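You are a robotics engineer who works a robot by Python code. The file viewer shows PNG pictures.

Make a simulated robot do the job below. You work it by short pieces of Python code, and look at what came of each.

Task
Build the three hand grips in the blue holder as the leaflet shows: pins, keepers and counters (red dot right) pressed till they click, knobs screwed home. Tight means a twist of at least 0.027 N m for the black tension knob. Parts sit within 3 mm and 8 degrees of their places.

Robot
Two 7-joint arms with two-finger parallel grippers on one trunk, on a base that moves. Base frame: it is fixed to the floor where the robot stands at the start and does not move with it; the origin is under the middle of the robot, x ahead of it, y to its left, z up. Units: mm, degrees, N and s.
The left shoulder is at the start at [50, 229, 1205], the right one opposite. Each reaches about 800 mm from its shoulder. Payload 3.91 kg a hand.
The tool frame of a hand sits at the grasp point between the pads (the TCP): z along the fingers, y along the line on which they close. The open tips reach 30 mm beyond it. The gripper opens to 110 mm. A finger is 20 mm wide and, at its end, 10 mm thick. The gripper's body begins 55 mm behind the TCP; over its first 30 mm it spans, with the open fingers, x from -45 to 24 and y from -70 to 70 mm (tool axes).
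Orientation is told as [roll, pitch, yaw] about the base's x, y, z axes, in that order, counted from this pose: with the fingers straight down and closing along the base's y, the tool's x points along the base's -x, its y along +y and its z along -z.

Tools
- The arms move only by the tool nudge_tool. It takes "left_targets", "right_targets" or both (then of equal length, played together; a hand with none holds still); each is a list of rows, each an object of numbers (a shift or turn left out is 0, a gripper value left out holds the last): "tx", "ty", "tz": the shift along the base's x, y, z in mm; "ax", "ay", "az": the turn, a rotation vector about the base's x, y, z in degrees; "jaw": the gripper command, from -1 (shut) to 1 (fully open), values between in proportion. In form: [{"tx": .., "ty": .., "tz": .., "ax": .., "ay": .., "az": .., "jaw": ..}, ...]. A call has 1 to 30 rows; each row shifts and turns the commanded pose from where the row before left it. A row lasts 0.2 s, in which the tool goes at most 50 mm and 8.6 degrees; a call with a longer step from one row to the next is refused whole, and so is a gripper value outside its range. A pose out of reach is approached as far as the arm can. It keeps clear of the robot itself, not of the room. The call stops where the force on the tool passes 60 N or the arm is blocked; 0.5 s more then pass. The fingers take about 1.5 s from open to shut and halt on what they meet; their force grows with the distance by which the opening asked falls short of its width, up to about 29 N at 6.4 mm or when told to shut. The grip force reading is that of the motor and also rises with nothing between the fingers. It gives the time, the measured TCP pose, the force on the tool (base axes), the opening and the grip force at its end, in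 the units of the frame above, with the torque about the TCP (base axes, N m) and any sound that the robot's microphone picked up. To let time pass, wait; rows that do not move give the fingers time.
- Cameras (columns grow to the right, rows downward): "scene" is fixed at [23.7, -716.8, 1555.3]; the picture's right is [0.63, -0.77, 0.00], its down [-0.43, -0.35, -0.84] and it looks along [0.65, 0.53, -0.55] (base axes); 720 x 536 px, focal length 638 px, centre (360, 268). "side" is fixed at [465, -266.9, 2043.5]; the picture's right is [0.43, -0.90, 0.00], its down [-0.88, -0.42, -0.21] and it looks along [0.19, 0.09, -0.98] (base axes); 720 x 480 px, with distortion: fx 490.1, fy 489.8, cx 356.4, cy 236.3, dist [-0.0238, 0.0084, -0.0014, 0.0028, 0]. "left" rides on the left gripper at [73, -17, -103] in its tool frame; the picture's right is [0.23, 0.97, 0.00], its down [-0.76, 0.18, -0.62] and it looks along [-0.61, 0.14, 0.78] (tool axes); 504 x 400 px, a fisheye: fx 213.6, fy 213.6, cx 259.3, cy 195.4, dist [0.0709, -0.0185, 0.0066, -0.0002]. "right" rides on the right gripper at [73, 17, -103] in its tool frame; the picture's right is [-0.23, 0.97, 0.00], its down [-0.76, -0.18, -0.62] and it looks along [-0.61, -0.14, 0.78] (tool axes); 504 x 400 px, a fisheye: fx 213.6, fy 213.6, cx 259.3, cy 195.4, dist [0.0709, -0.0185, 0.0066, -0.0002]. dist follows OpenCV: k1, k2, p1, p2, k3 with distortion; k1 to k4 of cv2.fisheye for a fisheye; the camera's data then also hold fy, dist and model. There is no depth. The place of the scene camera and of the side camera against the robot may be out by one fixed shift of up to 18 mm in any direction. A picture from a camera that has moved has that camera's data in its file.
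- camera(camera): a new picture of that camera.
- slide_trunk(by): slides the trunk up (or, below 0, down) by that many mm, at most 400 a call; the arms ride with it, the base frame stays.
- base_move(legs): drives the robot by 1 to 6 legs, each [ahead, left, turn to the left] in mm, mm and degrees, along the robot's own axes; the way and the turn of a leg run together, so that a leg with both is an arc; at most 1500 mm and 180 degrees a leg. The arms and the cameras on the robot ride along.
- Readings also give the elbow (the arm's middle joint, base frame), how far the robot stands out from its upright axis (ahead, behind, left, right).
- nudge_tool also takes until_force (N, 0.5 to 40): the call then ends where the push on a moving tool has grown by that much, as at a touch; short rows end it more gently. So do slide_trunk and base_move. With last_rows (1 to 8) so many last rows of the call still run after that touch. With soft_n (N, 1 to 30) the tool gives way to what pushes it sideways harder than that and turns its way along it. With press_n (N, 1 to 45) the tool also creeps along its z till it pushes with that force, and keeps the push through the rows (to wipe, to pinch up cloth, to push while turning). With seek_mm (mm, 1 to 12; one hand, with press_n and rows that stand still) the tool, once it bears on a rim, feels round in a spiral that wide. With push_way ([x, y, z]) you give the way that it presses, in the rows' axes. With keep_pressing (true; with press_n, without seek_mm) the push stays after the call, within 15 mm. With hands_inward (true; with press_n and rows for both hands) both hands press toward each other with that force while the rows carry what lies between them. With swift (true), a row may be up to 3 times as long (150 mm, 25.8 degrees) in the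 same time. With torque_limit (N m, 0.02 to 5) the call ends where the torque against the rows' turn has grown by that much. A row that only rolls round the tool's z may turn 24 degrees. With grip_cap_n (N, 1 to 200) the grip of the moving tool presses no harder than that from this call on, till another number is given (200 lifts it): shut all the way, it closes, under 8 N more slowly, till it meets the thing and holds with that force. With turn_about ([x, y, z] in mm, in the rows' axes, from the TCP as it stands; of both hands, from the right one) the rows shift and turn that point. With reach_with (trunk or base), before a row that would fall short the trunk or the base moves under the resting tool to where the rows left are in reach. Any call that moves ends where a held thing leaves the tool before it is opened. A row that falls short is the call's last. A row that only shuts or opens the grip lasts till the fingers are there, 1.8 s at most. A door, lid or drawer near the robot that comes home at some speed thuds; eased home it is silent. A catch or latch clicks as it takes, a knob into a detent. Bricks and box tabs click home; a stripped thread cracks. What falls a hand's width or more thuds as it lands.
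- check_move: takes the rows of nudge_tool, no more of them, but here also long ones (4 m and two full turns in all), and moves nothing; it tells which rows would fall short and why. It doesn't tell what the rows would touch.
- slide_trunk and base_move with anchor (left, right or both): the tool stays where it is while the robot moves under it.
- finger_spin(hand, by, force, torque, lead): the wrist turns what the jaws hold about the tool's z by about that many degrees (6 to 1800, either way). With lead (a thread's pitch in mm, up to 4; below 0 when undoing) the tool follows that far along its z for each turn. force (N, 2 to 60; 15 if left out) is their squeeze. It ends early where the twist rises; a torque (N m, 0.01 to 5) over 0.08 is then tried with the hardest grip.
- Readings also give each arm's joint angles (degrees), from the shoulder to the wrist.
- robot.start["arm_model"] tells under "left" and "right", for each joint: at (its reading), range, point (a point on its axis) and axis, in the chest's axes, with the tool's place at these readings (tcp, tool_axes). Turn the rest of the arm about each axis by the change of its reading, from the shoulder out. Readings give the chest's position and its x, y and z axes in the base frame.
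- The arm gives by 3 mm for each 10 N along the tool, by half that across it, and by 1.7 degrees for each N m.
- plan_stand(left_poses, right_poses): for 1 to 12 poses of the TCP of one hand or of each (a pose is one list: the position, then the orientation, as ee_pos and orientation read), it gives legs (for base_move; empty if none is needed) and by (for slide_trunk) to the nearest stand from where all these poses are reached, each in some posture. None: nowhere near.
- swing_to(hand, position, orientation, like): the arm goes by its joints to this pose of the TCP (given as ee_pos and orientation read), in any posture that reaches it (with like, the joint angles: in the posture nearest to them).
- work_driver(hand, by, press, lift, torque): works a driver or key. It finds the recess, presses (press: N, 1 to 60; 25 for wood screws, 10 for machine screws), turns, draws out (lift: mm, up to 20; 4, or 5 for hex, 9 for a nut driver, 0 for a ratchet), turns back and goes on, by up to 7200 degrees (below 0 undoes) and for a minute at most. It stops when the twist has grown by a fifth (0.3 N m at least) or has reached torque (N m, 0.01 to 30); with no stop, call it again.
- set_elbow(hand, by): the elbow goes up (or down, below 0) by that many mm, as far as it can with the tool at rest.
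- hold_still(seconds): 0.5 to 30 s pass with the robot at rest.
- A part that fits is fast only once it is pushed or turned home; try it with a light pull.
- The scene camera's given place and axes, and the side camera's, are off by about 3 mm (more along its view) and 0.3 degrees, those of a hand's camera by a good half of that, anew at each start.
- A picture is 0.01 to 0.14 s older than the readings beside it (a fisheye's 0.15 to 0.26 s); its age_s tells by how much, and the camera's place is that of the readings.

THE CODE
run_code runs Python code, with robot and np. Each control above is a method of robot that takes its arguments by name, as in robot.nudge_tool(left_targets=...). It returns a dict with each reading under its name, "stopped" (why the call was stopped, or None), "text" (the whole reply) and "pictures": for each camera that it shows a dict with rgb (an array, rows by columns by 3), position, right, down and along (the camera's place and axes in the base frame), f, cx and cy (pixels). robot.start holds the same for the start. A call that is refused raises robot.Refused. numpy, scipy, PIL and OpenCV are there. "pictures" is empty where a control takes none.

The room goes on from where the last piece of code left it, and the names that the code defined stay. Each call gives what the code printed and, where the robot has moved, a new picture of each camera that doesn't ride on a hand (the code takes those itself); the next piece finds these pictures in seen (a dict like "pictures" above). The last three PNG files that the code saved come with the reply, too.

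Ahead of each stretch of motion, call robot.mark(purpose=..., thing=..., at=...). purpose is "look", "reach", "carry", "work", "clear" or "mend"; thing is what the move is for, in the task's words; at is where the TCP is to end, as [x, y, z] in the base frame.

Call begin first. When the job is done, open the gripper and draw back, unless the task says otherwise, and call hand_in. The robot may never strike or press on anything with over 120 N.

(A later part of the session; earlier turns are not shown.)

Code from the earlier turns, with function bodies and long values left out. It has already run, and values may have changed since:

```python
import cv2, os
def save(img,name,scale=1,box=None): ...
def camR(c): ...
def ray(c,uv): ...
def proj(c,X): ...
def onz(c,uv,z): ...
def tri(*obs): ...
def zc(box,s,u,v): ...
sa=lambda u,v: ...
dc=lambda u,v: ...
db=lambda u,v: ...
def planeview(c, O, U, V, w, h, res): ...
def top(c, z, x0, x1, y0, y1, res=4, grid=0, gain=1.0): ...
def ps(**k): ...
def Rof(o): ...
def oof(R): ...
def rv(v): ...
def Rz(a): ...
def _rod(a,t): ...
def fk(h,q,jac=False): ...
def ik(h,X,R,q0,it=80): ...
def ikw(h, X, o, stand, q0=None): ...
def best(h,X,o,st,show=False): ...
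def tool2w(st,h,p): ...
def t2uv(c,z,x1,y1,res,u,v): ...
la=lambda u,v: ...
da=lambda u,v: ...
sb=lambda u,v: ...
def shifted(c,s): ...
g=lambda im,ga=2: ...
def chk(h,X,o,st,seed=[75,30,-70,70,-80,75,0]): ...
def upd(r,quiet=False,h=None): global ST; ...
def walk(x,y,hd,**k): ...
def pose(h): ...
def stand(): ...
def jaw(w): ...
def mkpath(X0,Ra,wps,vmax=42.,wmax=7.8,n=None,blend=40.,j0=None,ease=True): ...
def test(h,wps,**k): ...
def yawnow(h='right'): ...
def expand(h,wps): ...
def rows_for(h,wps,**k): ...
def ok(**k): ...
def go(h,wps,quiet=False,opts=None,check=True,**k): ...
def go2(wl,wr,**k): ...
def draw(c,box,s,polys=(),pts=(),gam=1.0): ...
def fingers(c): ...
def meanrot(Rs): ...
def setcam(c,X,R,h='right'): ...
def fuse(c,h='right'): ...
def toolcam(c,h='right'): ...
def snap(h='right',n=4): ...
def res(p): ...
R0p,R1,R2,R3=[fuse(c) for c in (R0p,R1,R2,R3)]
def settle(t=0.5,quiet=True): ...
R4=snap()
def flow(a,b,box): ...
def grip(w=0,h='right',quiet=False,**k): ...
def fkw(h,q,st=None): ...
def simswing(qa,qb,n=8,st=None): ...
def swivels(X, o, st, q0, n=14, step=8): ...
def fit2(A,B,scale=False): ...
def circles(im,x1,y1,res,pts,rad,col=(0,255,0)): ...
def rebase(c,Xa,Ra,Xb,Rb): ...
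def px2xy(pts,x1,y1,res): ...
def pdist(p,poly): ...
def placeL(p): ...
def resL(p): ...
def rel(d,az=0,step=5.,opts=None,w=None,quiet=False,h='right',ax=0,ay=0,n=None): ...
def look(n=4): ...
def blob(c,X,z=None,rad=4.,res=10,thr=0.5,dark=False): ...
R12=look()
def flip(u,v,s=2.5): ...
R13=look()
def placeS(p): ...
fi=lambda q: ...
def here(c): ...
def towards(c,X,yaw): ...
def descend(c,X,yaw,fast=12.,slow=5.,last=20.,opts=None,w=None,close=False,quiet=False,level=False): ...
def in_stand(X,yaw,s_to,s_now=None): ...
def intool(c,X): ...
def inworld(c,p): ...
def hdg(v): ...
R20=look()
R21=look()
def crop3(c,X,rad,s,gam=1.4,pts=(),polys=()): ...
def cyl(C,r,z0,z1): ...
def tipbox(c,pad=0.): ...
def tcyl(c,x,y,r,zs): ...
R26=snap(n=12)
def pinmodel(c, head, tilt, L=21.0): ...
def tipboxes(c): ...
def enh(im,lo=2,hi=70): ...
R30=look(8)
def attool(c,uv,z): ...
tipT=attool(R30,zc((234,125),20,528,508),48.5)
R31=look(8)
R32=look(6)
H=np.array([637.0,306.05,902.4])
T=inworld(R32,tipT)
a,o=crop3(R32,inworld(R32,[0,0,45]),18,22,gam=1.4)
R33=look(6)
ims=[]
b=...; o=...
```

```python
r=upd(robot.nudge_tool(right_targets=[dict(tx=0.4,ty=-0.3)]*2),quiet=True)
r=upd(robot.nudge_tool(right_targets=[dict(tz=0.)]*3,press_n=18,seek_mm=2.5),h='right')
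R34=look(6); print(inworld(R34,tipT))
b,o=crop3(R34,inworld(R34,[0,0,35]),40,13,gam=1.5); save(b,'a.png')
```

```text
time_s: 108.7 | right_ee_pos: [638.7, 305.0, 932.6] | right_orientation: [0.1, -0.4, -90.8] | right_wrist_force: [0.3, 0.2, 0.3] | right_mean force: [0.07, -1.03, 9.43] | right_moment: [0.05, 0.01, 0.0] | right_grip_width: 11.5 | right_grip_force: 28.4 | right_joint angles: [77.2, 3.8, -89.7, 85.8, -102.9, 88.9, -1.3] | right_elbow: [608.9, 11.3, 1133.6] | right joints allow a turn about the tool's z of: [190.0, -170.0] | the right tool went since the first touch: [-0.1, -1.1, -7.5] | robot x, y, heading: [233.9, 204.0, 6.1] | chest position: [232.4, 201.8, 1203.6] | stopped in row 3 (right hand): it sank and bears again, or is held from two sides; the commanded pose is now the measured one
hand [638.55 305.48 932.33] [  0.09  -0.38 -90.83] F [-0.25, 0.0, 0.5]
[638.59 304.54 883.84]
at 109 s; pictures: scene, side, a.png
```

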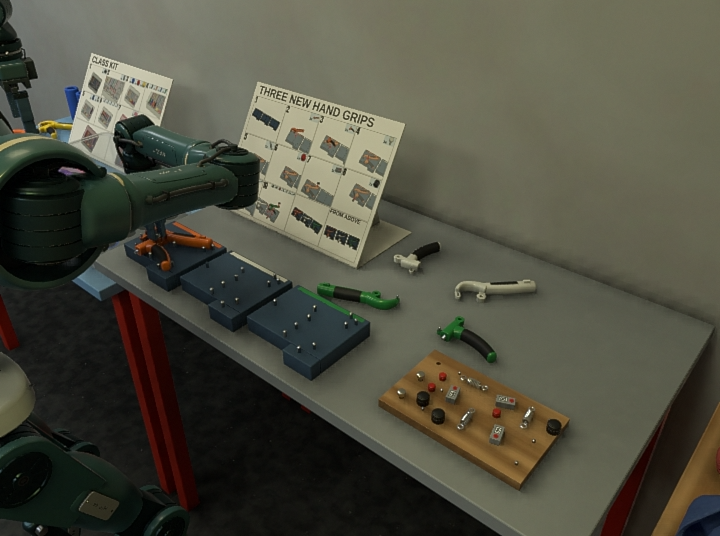

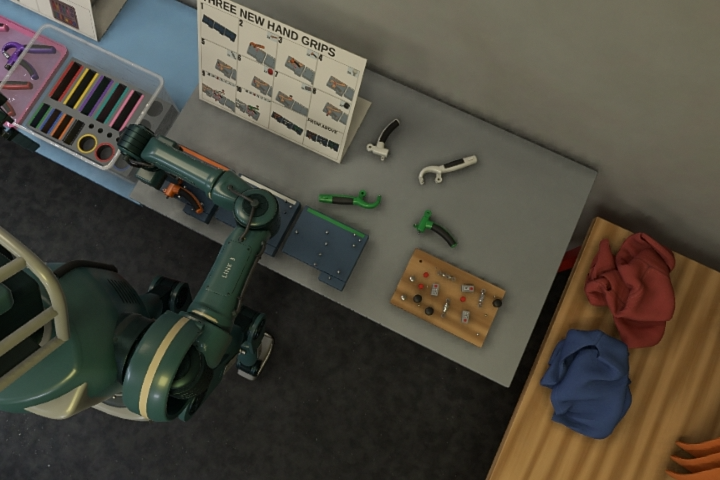

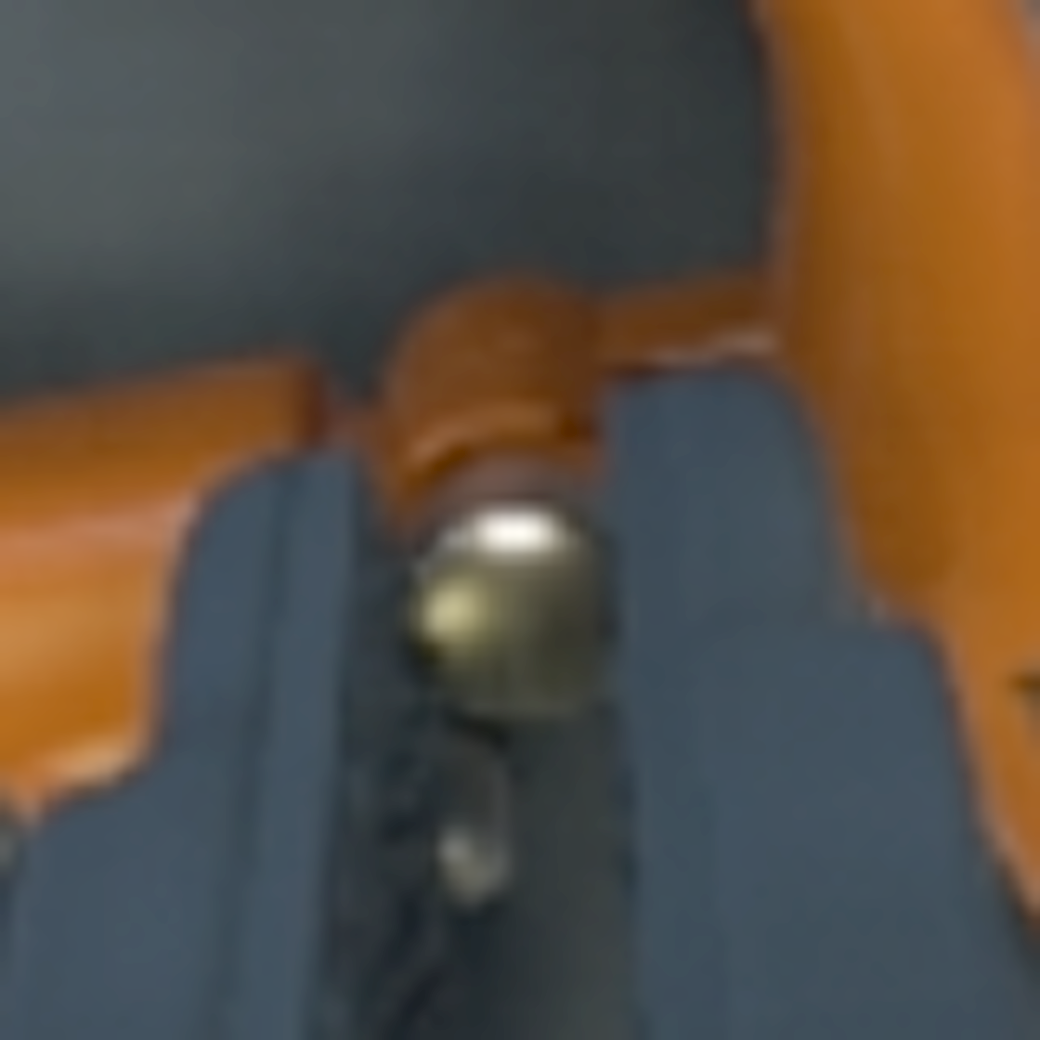

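```python
r=upd(robot.nudge_tool(right_targets=[dict(jaw=jaw(17)),dict(tz=5),dict(tz=6)]),quiet=True)
R35=look(6)
r=upd(robot.nudge_tool(right_targets=[dict(jaw=-1.)]),h='right')
r=upd(robot.nudge_tool(right_targets=[dict(tz=-1.2)]*14,until_force=28),h='right')
R36=look(6)
save(np.hstack([crop3(c,[637.5,306,900],30,13,gam=1.6,polys=cyl([637.7,305.7],6,902.5,906.5))[0] for c in (R35,R36)]),'a.png')
```

```text
hand [639.14 306.55 944.11] [  0.12  -0.36 -90.81] F [-0.14, 0.1, 0.19]
time_s: 111.7 | right_ee_pos: [639.4, 307.0, 943.6] | right_orientation: [0.1, -0.4, -90.8] | right_wrist_force: [0.6, 0.1, -0.4] | right_mean force: [-0.31, 0.29, -0.08] | right_moment: [-0.02, 0.01, 0.01] | right_grip_width: 0.2 | right_grip_force: 21.0 | right_joint angles: [78.2, 3.9, -89.0, 86.2, -101.9, 89.8, -1.1] | right_elbow: [606.1, 7.4, 1141.2] | right joints allow a turn about the tool's z of: [180.0, -170.0] | robot x, y, heading: [233.9, 204.0, 6.1] | chest position: [232.4, 201.8, 1203.9]
time_s: 114.8 | right_ee_pos: [637.9, 307.3, 939.2] | right_orientation: [0.4, -0.2, -90.7] | right_wrist_force: [-2.9, -3.2, 24.1] | right_moment: [-0.08, 0.09, 0.02] | right_grip_width: 0.2 | right_grip_force: 21.0 | right_joint angles: [77.7, 3.8, -89.4, 85.7, -102.6, 89.1, -1.5] | right_elbow: [606.8, 9.5, 1139.7] | right joints allow a turn about the tool's z of: [190.0, -170.0] | robot x, y, heading: [233.9, 204.0, 6.1] | chest position: [231.0, 201.8, 1204.0] | heard: snap
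hand [638.23 307.38 939.53] [  0.35  -0.2  -90.77] F [-2.44, -2.81, 24.78]
at 115 s; pictures: scene, side, a.png
```

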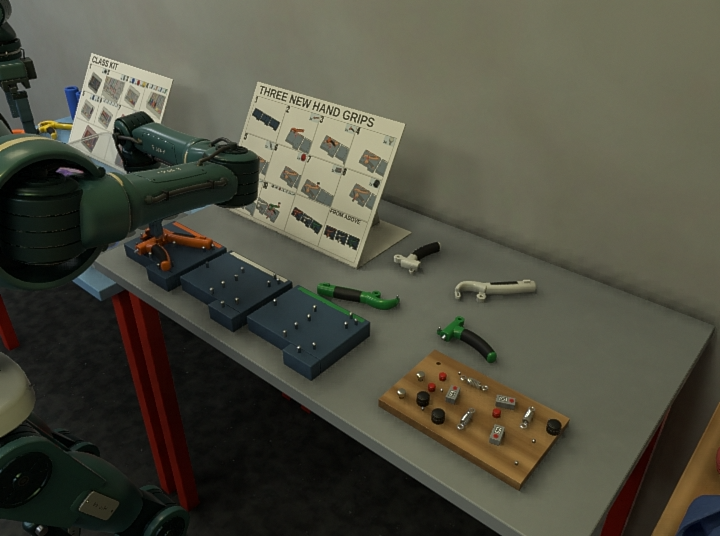

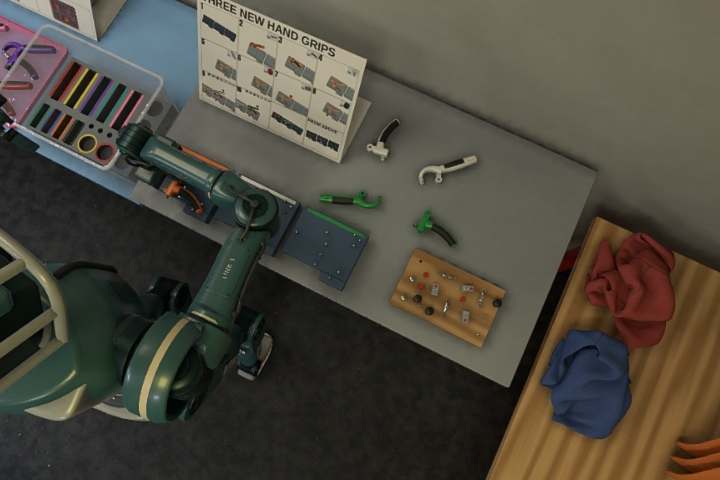

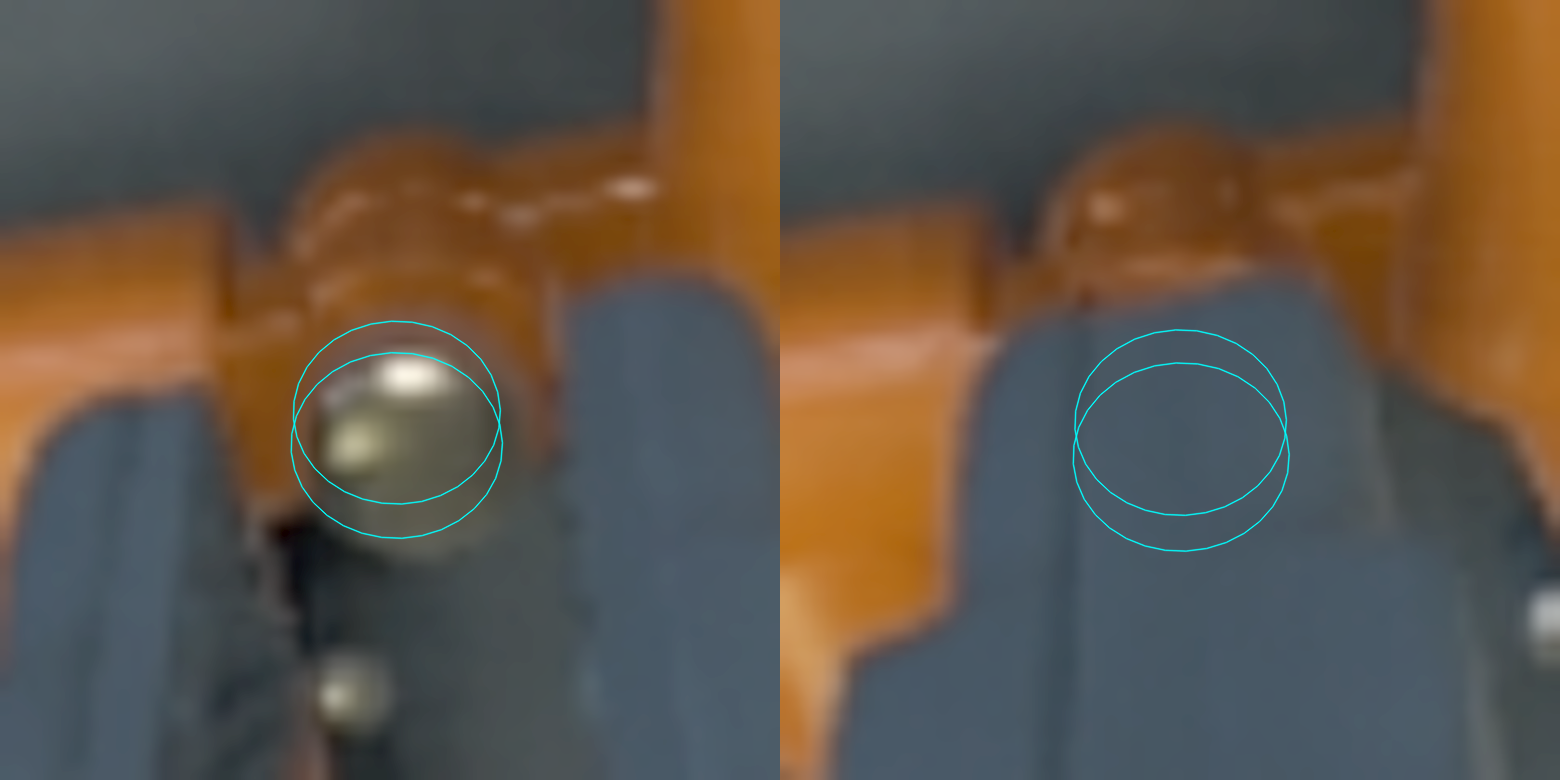

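```python
robot.mark(purpose='clear',thing='pin',at=[638,307,960])
r=upd(robot.nudge_tool(right_targets=[dict(tz=6),dict(tz=10),dict(tz=16,jaw=jaw(28))]),quiet=True)
R37=look(6)
robot.mark(purpose='reach',thing='spring',at=[710,-387,930])
r=go('right',[([645,260,985],[0,0,-91]),([708,-345,975],[0,0,-90]),([710,-386,935],[0,0,-90])])
R38=look(8)
save(top(R37,900,580,680,270,370,10,10,1.3),'a.png')
save(top(R38,868,640,740,-440,-320,10,10,1.3),'b.png')
```

```text
hand [638.81 305.61 959.5 ] [  0.3   -0.38 -90.72] F [-0.06, 0.18, -0.03]
time_s: 121.3 | right_ee_pos: [707.0, -385.3, 933.5] | right_orientation: [-0.3, 0.0, -90.1] | right_wrist_force: [-0.4, -0.1, -0.2] | right_moment: [-0.01, -0.02, -0.02] | right_grip_width: 28.2 | right_grip_force: 0.0 | right_joint angles: [73.6, 76.5, -84.4, 59.6, -88.1, 79.3, -101.5] | right_elbow: [422.9, -304.8, 1176.6] | right joints allow a turn about the tool's z of: [270.0, -70.0] | robot x, y, heading: [233.9, 204.0, 6.1] | chest position: [232.8, 202.1, 1203.4]
hand [ 707.07 -385.62  933.85] [ -0.25  -0.09 -90.08] F [-0.2, 0.13, 0.08]
at 122 s; pictures: scene, side, a.png, b.png
```

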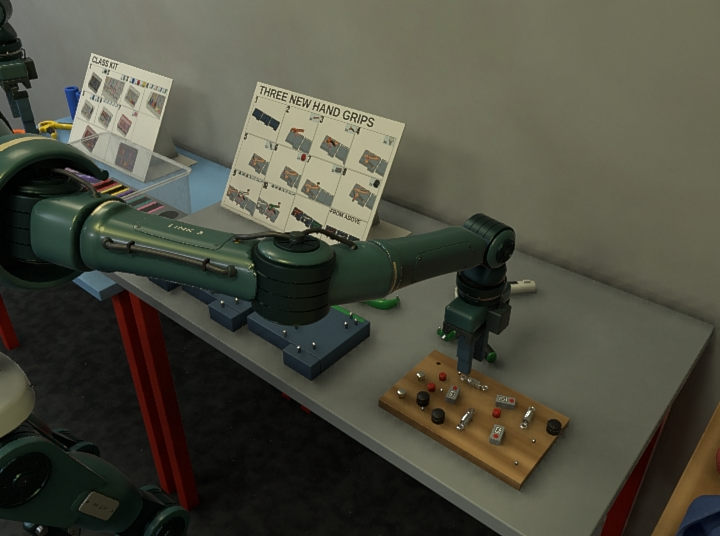

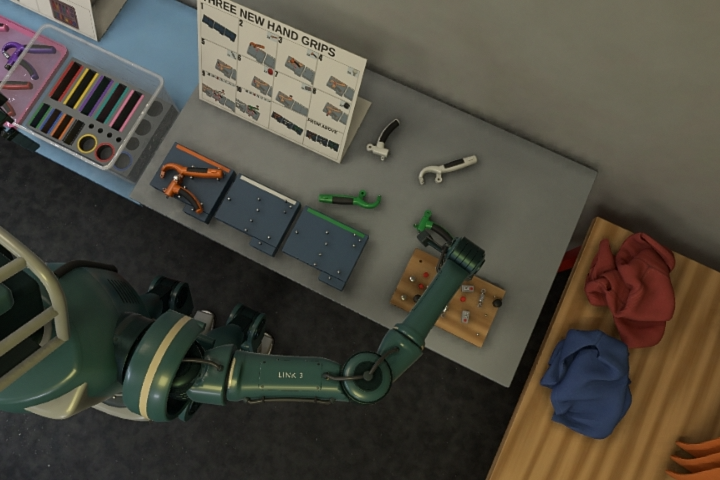

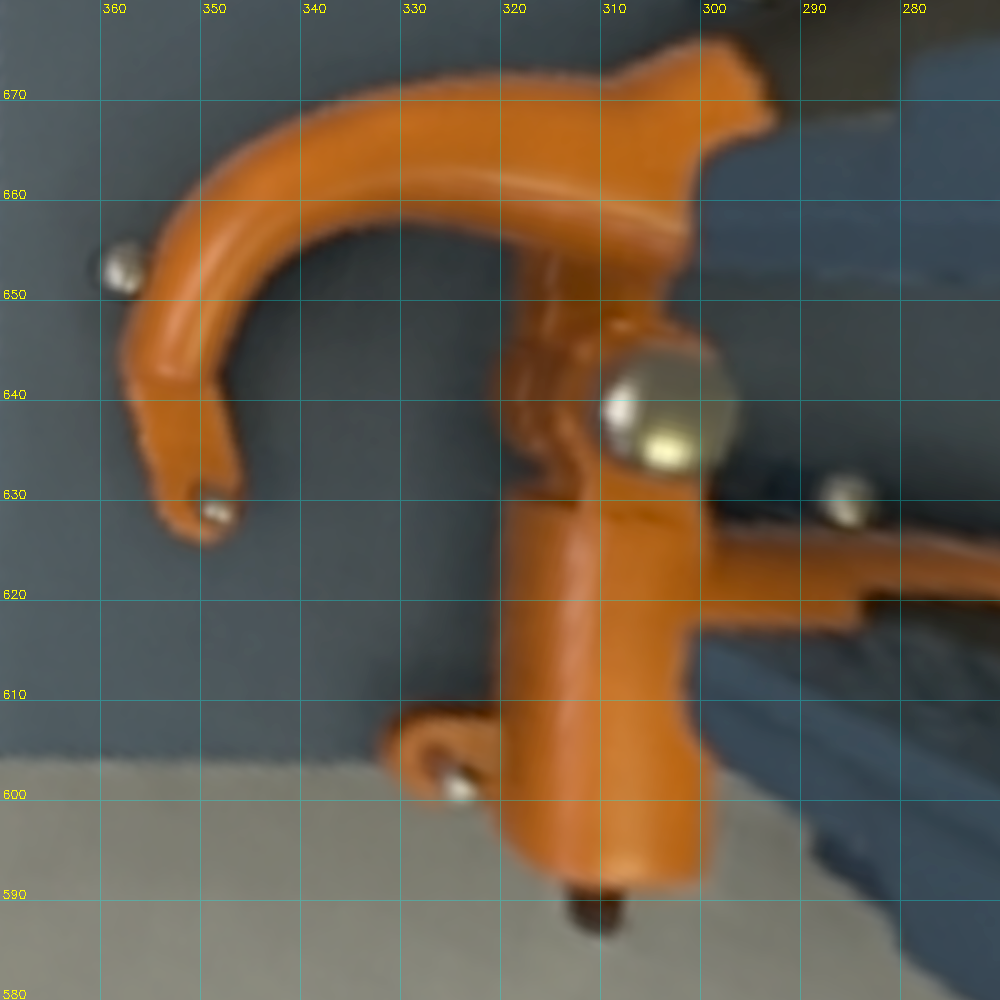

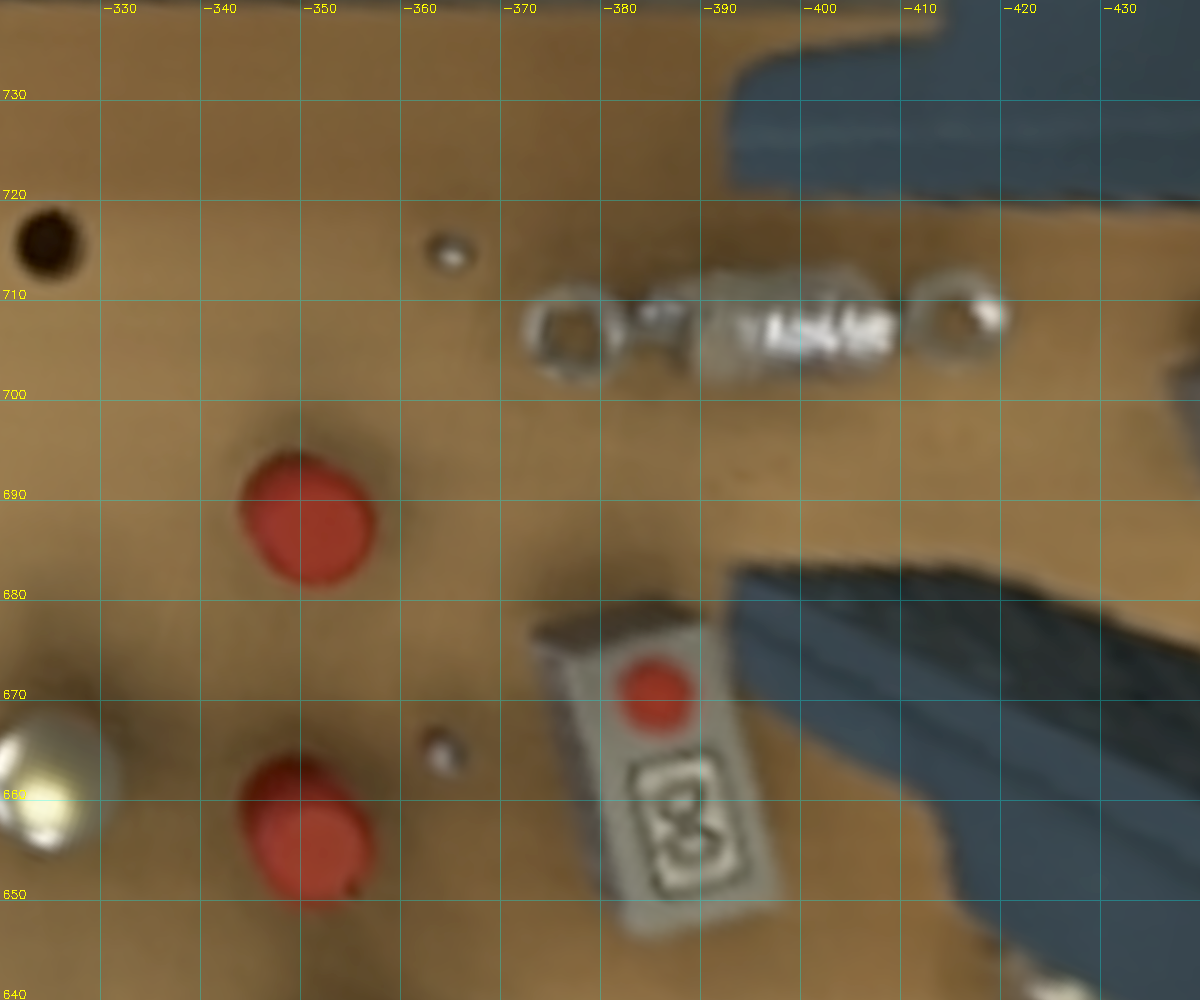

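```python
b=lambda u,v:(R38,t2uv(R38,868,740,-320,10,u,v)); a=lambda u,v:(R21,t2uv(R21,875,750,-290,7,u,v))
E1,e=tri(b(573,334),a(577,291),(R4,flip(851,431))); print('eye1',E1,e,tri(b(573,334),a(577,291)))
print('eye2',tri(b(955,316),a(840,275)))
print('small peg',tri(b(450,252),a(490,237),(R2,flip(891,966)),(R4,flip(870,443)),(R13,flip(13,666))))
print('board hole',tri(b(49,245),(R4,zc((115,209),15,270,165)),(R13,zc((474,144),15,280,185))))
p37=lambda u,v:(R37,t2uv(R37,900,680,370,10,u,v)); p26=lambda u,v:(R26,t2uv(R26,904,690,370,10,u,v))
p20=lambda u,v:(R20,t2uv(R20,903,720,390,6,u,v)); p12=lambda u,v:(R12,t2uv(R12,891,730,390,6,u,v))
print('hook post',tri(p37(215,512),p26(209,620),p20(256,557),p12(233,642)))
print('short post',tri(p37(458,789),p26(449,896),p20(399,717)))
print(onz(*p37(215,512),899),onz(*p37(458,789),899),onz(*p20(256,557),899),onz(*p20(399,717),899))
Sm=snap('scene',12)
save(draw(Sm,(128,218,178,268),22,gam=1.5),'a.png')
save(np.hstack([crop3(R37,[627.5,348,893],18,20,gam=1.6)[0],crop3(R37,[601,324,893],18,20,gam=1.6)[0]]),'b.png')
```

```text
eye1 [ 707.81 -375.84  869.71] [1.3, 0.3, 1.5] (array([ 707.02, -377.28,  868.15]), [0.4, 0.4])
eye2 (array([ 709.41, -413.88,  870.78]), [0.8, 0.8])
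small peg (array([ 716.03, -365.2 ,  867.77]), [1.2, 0.8, 1.6, 0.6, 0.2])
board hole (array([ 715.91, -324.64,  863.66]), [0.8, 0.6, 0.5])
hook post (array([627.51, 348.31, 900.19]), [1.3, 0.2, 0.8, 0.6])
short post (array([599.33, 323.44, 898.17]), [1.1, 0.9, 0.2])
[628.63 348.32 899.  ] [600.76 323.86 899.  ] [626.73 347.94 899.  ] [599.36 323.47 899.  ]
at 122 s; pictures: a.png, b.png
```

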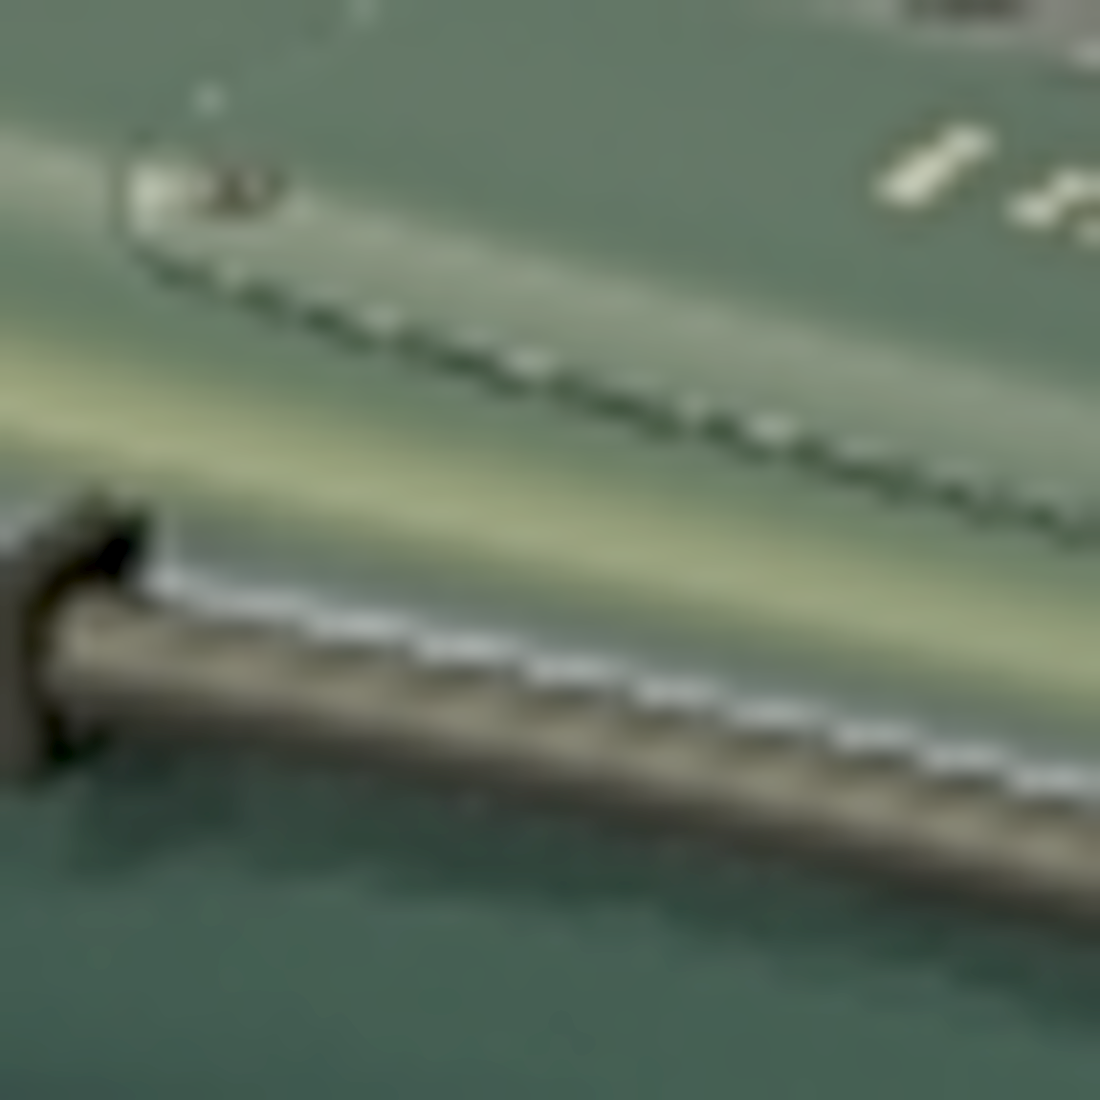

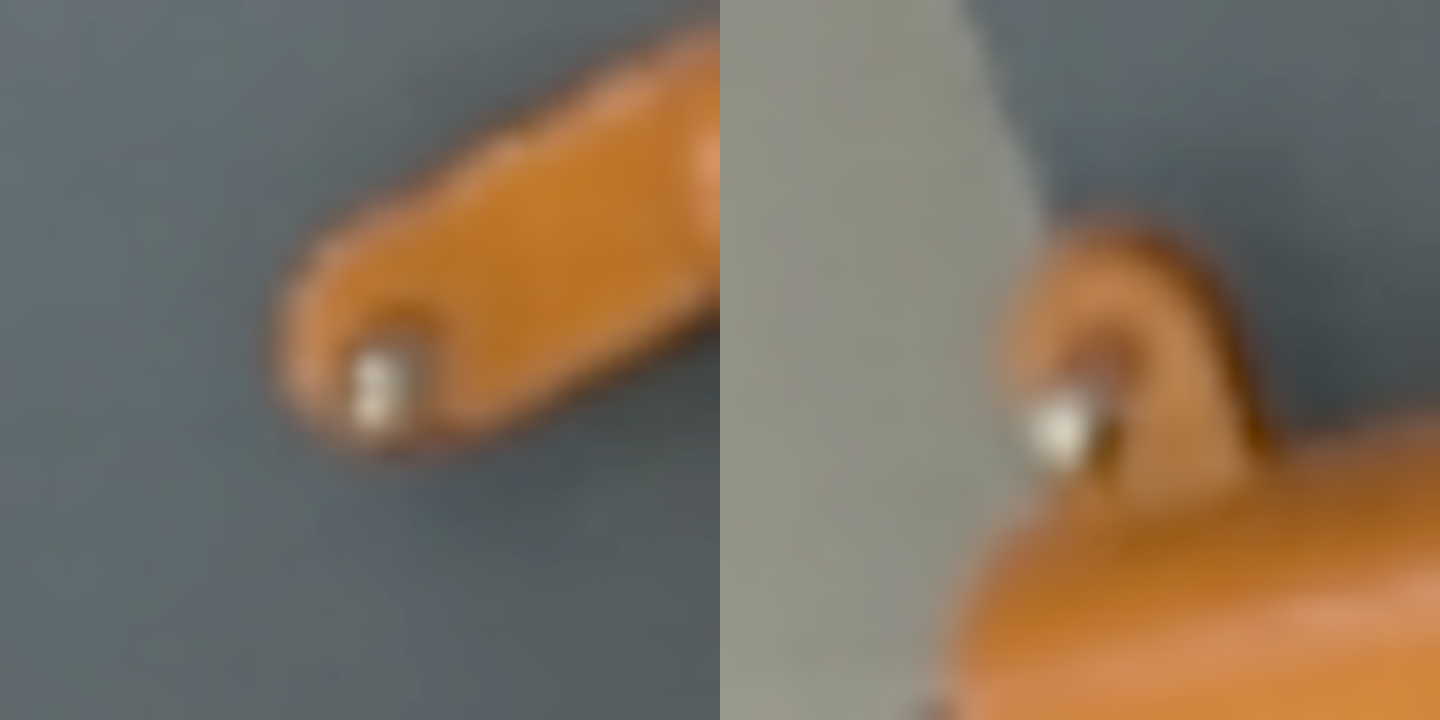

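```python
robot.mark(purpose='reach',thing='spring',at=[707.4,-392.7,895.5])
r=descend(R38,[707.3,-392.7,895.8],-87.3,fast=9,slow=2.5,last=10,w=22,opts=dict(until_force=4))
R39=look(8)
save(top(R39,869,670,740,-430,-350,14,10,1.4),'a.png')
```

```text
time_s: 124.2 | right_ee_pos: [709.1, -392.2, 895.3] | right_orientation: [-0.2, 0.0, -87.4] | right_wrist_force: [-0.1, 0.8, 0.1] | right_moment: [0.02, -0.01, 0.02] | right_grip_width: 22.1 | right_grip_force: 0.1 | right_joint angles: [69.0, 73.5, -85.2, 54.1, -85.7, 74.3, -107.1] | right_elbow: [435.3, -301.0, 1167.3] | right joints allow a turn about the tool's z of: [280.0, -60.0] | robot x, y, heading: [233.9, 204.0, 6.1] | chest position: [232.9, 202.0, 1203.4]
hand [ 709.28 -392.72  895.69] [ -0.22  -0.01 -87.39] F [0.03, 0.33, -0.06]
at 125 s; pictures: scene, side, a.png
```

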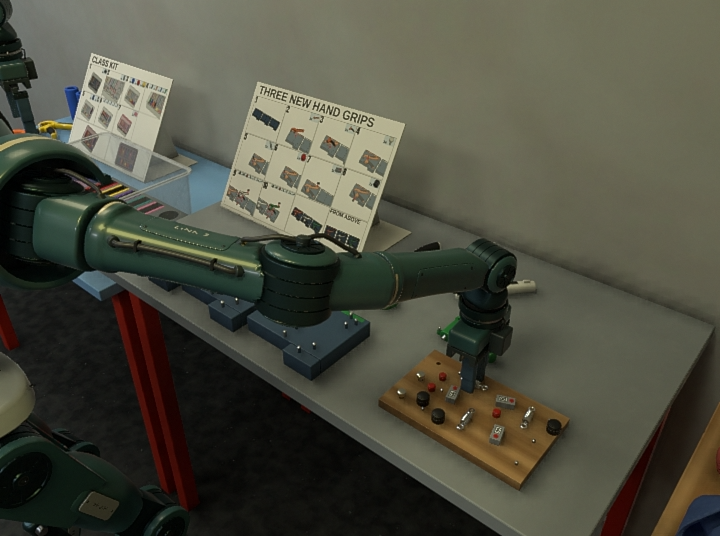

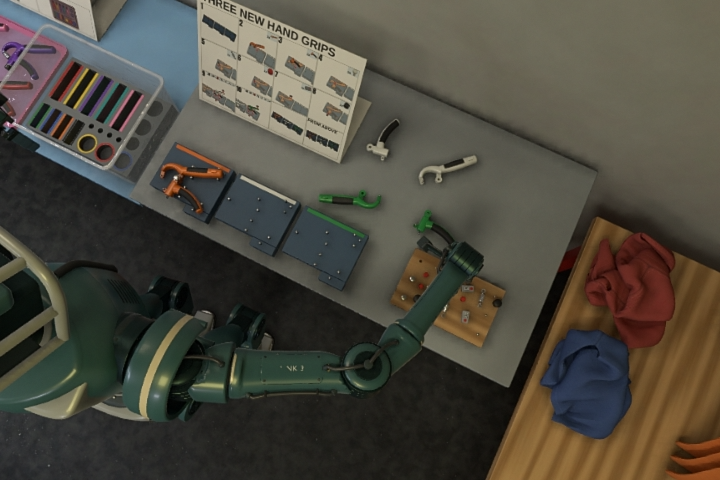

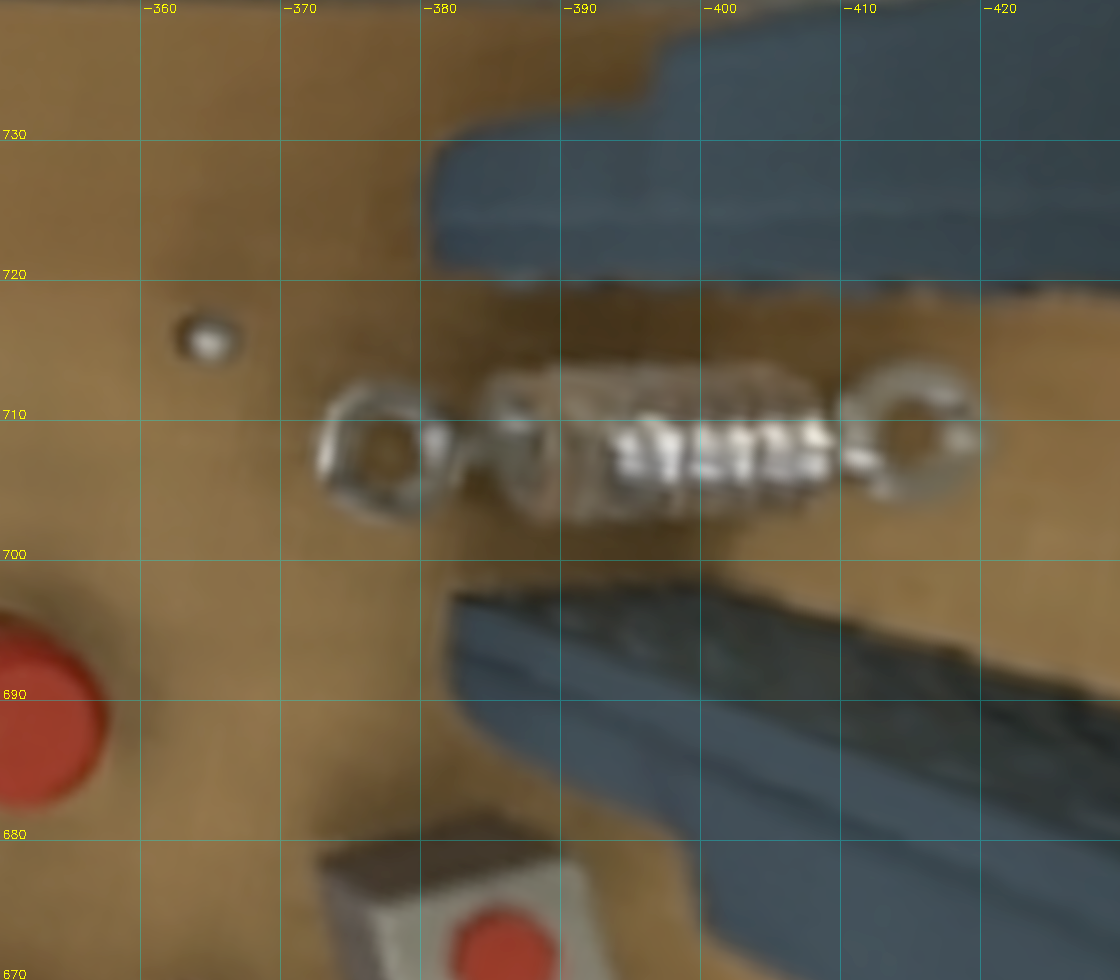

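```python
r=upd(robot.nudge_tool(right_targets=[{'tx':-0.8,'jaw':jaw(16)},{'tz':0.},{'jaw':-1}]),h='right')
R40=look(8)
save(top(R40,869,670,740,-430,-350,14,10,1.4),'a.png')
```

```text
time_s: 125.9 | right_ee_pos: [709.0, -392.3, 895.3] | right_orientation: [-0.2, 0.0, -87.4] | right_wrist_force: [1.0, -0.1, -0.1] | right_mean force: [0.21, 0.16, -0.42] | right_moment: [0.01, 0.02, 0.0] | right_grip_width: 10.0 | right_grip_force: 28.7 | right_joint angles: [69.0, 73.5, -85.1, 54.2, -85.8, 74.3, -107.1] | right_elbow: [435.3, -301.0, 1167.3] | right joints allow a turn about the tool's z of: [280.0, -60.0] | robot x, y, heading: [233.9, 204.0, 6.1] | chest position: [232.9, 202.0, 1203.4]
hand [ 709.17 -392.77  895.69] [ -0.22  -0.01 -87.39] F [-0.08, -0.01, -0.43]
at 126 s; pictures: scene, side, a.png
```

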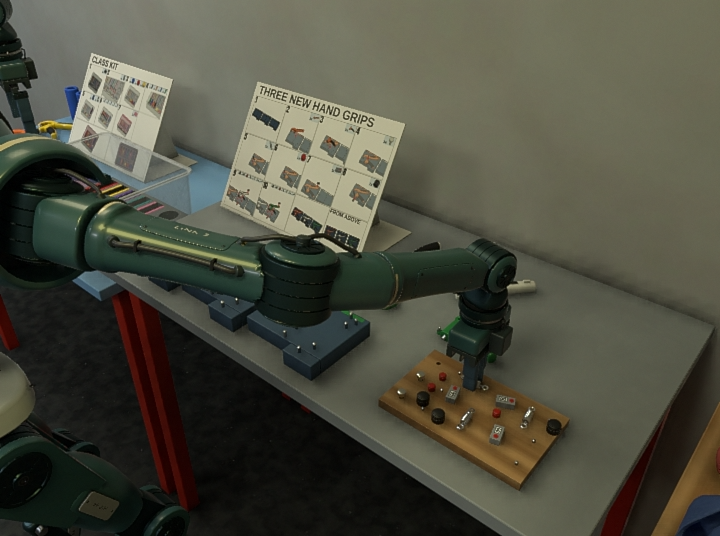

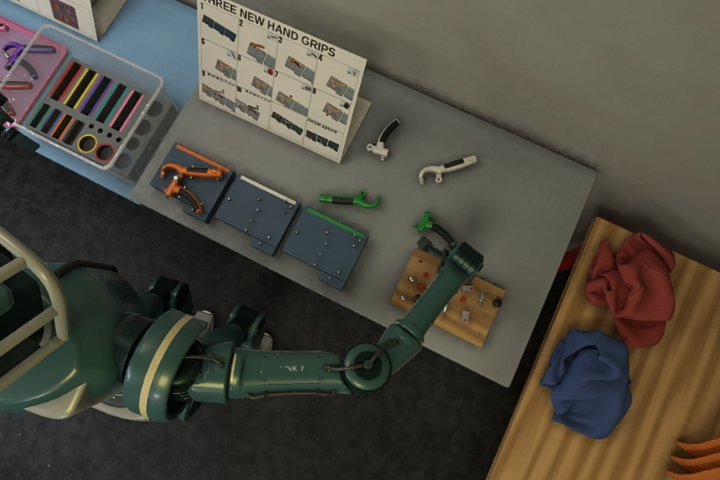

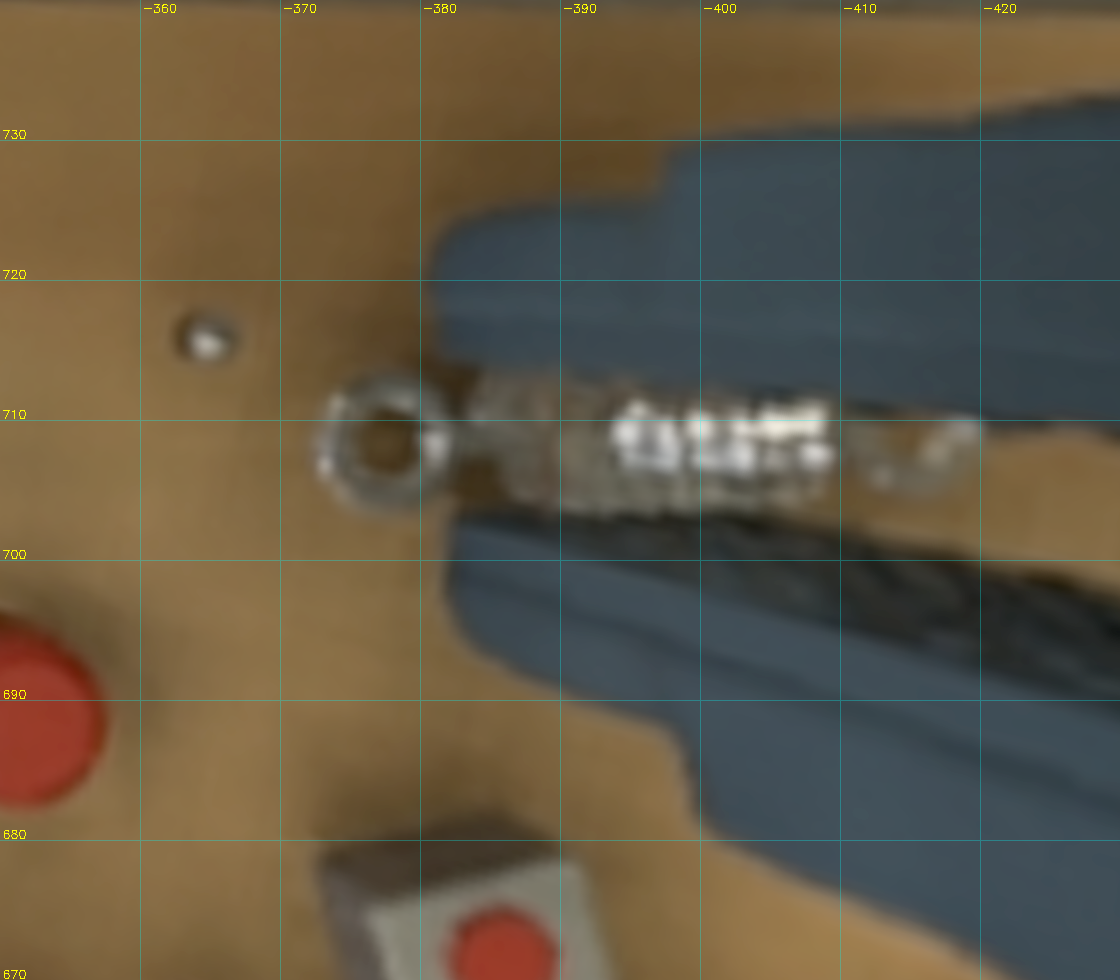

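```python
e1=intool(R40,[708.5,-377.5,869]); e2=intool(R40,[709.4,-415.1,869]); print(e1,e2)
PH=np.array([628.0,348.3]); PS=np.array([600.2,323.7])
def springpose(e1,e2,PH,PS,z):
    yaw=hdg(PH-PS)-180
    R=Rof([0,0,yaw]); a=hdg(PH-PS)-hdg(R@(e1-e2)); yaw+=a; R=Rof([0,0,yaw])
    return np.r_[(PH+PS)/2,z]-R@(e1+e2)/2,yaw
Xs,ys=springpose(e1,e2,PH,PS,911); print(Xs,ys)
robot.mark(purpose='carry',thing='spring',at=[float(Xs[0]),float(Xs[1]),920])
X,_=pose('right')
r=go('right',[(X+[0,0,30],[0,0,-87.4]),([700,-330,975],[0,0,-92]),([Xs[0]+3,Xs[1]-25,975],[0,0,ys]),(Xs+[0,0,12],[0,0,ys])])
R41=look(8)
save(circles(circles(top(R41,899.5,575,665,290,380,12,10,1.4),665,380,12,[PH,PS],2),665,380,12,[inworld(R41,e1),inworld(R41,e2)],3,(255,255,0)),'a.png')
```

```text
[15.28  0.12 26.69] [-22.32  -0.69  26.69]
[616.88 338.18 937.69] -137.25961639101791
time_s: 130.9 | right_ee_pos: [613.8, 338.3, 946.1] | right_orientation: [-0.3, 0.0, -137.0] | right_wrist_force: [-0.6, -0.1, 0.6] | right_moment: [0.0, 0.01, 0.01] | right_grip_width: 10.0 | right_grip_force: 29.0 | right_joint angles: [77.0, -1.4, -87.7, 84.7, -103.0, 91.1, 48.5] | right_elbow: [602.2, 36.7, 1132.6] | right joints allow a turn about the tool's z of: [130.0, -220.0] | robot x, y, heading: [233.9, 204.0, 6.1] | chest position: [232.1, 203.3, 1203.2]
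hand [613.01 338.01 947.88] [  -0.34    0.04 -136.89] F [-0.1, 0.09, -0.09]
at 131 s; pictures: scene, side, a.png
```

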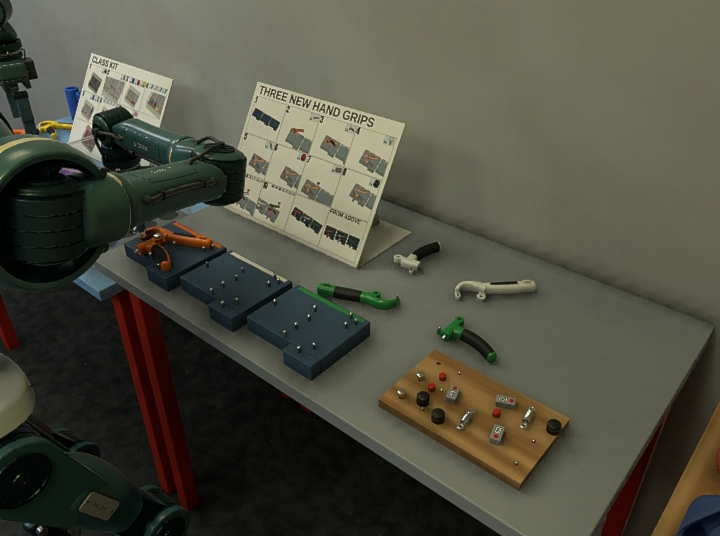

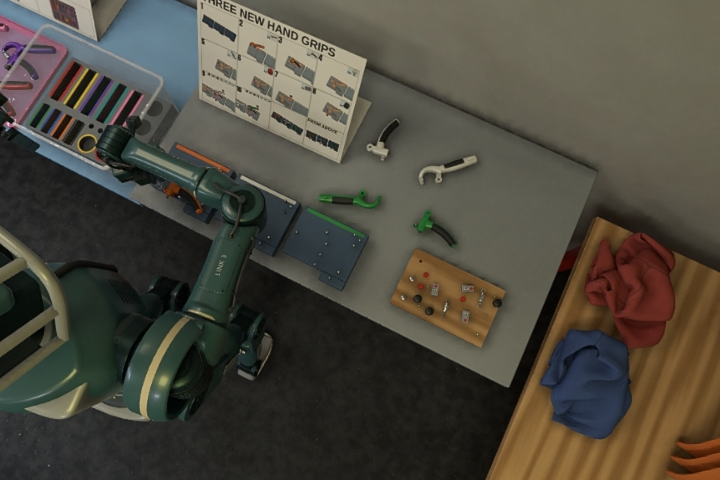

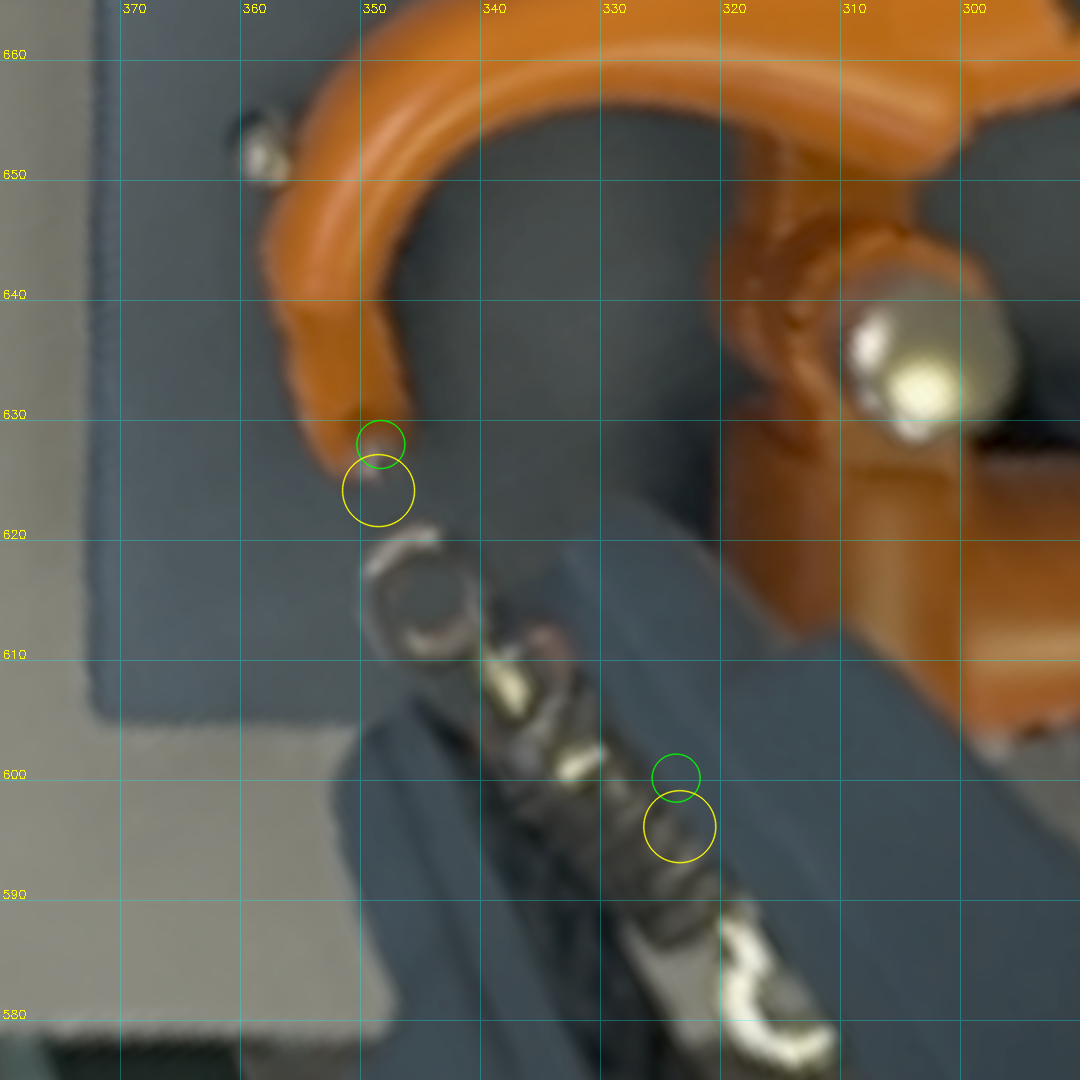

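```python
def partness(im,col):
    a=im.astype(np.float32); s=a.sum(2)+15
    if col=='orange': return np.clip(((a[...,0]-a[...,2])/s+0.02)/0.35,0,1)
    if col=='green': return np.clip(((a[...,1]-a[...,2])/s-0.02)/0.2,0,1)
    if col=='white': return np.clip(((a[...,0]-a[...,2])/s+0.05)/0.09,0,1)
    return a.mean(2)/255
def offset(cref,c,z,box,col,res=5,motion=cv2.MOTION_TRANSLATION,show=None):
    """shift (x,y) to add to a place seen in cref to get its place as c sees it"""
    x0,x1,y0,y1=box
    A=cv2.GaussianBlur(partness(top(cref,z,x0,x1,y0,y1,res),col),(0,0),res*0.6); B=cv2.GaussianBlur(partness(top(c,z,x0,x1,y0,y1,res),col),(0,0),res*0.6)
    cc,W=cv2.findTransformECC(A,B,np.eye(2,3,dtype=np.float32),motion,(3,100,1e-6),None,1)
    if show: save(np.hstack([A,B,np.abs(A-cv2.warpAffine(B,W,B.shape[::-1],flags=cv2.WARP_INVERSE_MAP))]).__mul__(255).astype(np.uint8),show)
    return np.array([-W[1,2]/res,-W[0,2]/res]),round(cc,3)
bx=(632,675,325,362)
for nm,c in [('R12',R12),('R26',R26),('R30',R30),('R41',R41)]: print(nm,offset(R37,c,892,bx,'orange'))
print(onz(*p37(215,512),899.5),onz(*p37(458,789),899))
off,_=offset(R37,R41,892,bx,'orange')
PHr=np.array([628.6,348.2]); PSr=np.array([600.9,323.9])
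Xs,ys=springpose(e1,e2,PHr+off,PSr+off,903.5); print(Xs,ys)
r=descend(R41,Xs,ys,fast=4,slow=2.5,last=5)
R42=look(8); off,_=offset(R37,R42,892,bx,'orange'); print(off,inworld(R42,e1)[:2]-PHr-off,inworld(R42,e2)[:2]-PSr-off)
save(circles(circles(top(R42,899.5,575,665,290,380,12,10,1.4),665,380,12,[PHr+off,PSr+off],2),665,380,12,[inworld(R42,e1),inworld(R42,e2)],3,(255,255,0)),'a.png')
```

```text
R12 (array([-2.04,  0.43], dtype=float32), 0.973)
R26 (array([-1.29,  0.25], dtype=float32), 0.998)
R30 (array([-2.34, -0.6 ], dtype=float32), 0.999)
R41 (array([-2.3 ,  0.25], dtype=float32), 0.991)
[628.72 348.41 899.5 ] [600.76 323.86 899.  ]
[615.24 338.47 930.19] -137.50591501391727
time_s: 132.8 | right_ee_pos: [618.9, 338.0, 931.9] | right_orientation: [0.1, 0.1, -137.4] | right_wrist_force: [-1.0, -0.6, 0.0] | right_moment: [0.01, 0.0, 0.04] | right_grip_width: 10.0 | right_grip_force: 29.0 | right_joint angles: [76.0, -1.7, -88.9, 83.2, -104.2, 89.9, 48.0] | right_elbow: [602.7, 39.9, 1127.3] | right joints allow a turn about the tool's z of: [140.0, -220.0] | robot x, y, heading: [233.9, 204.0, 6.1] | chest position: [232.1, 203.3, 1203.2]
hand [618.44 337.66 932.29] [   0.12    0.06 -137.4 ] F [0.29, 0.15, -0.02]
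[-0.97  0.29] [ 2.2  -0.59] [ 1.67 -1.15]
at 133 s; pictures: scene, side, a.png
```

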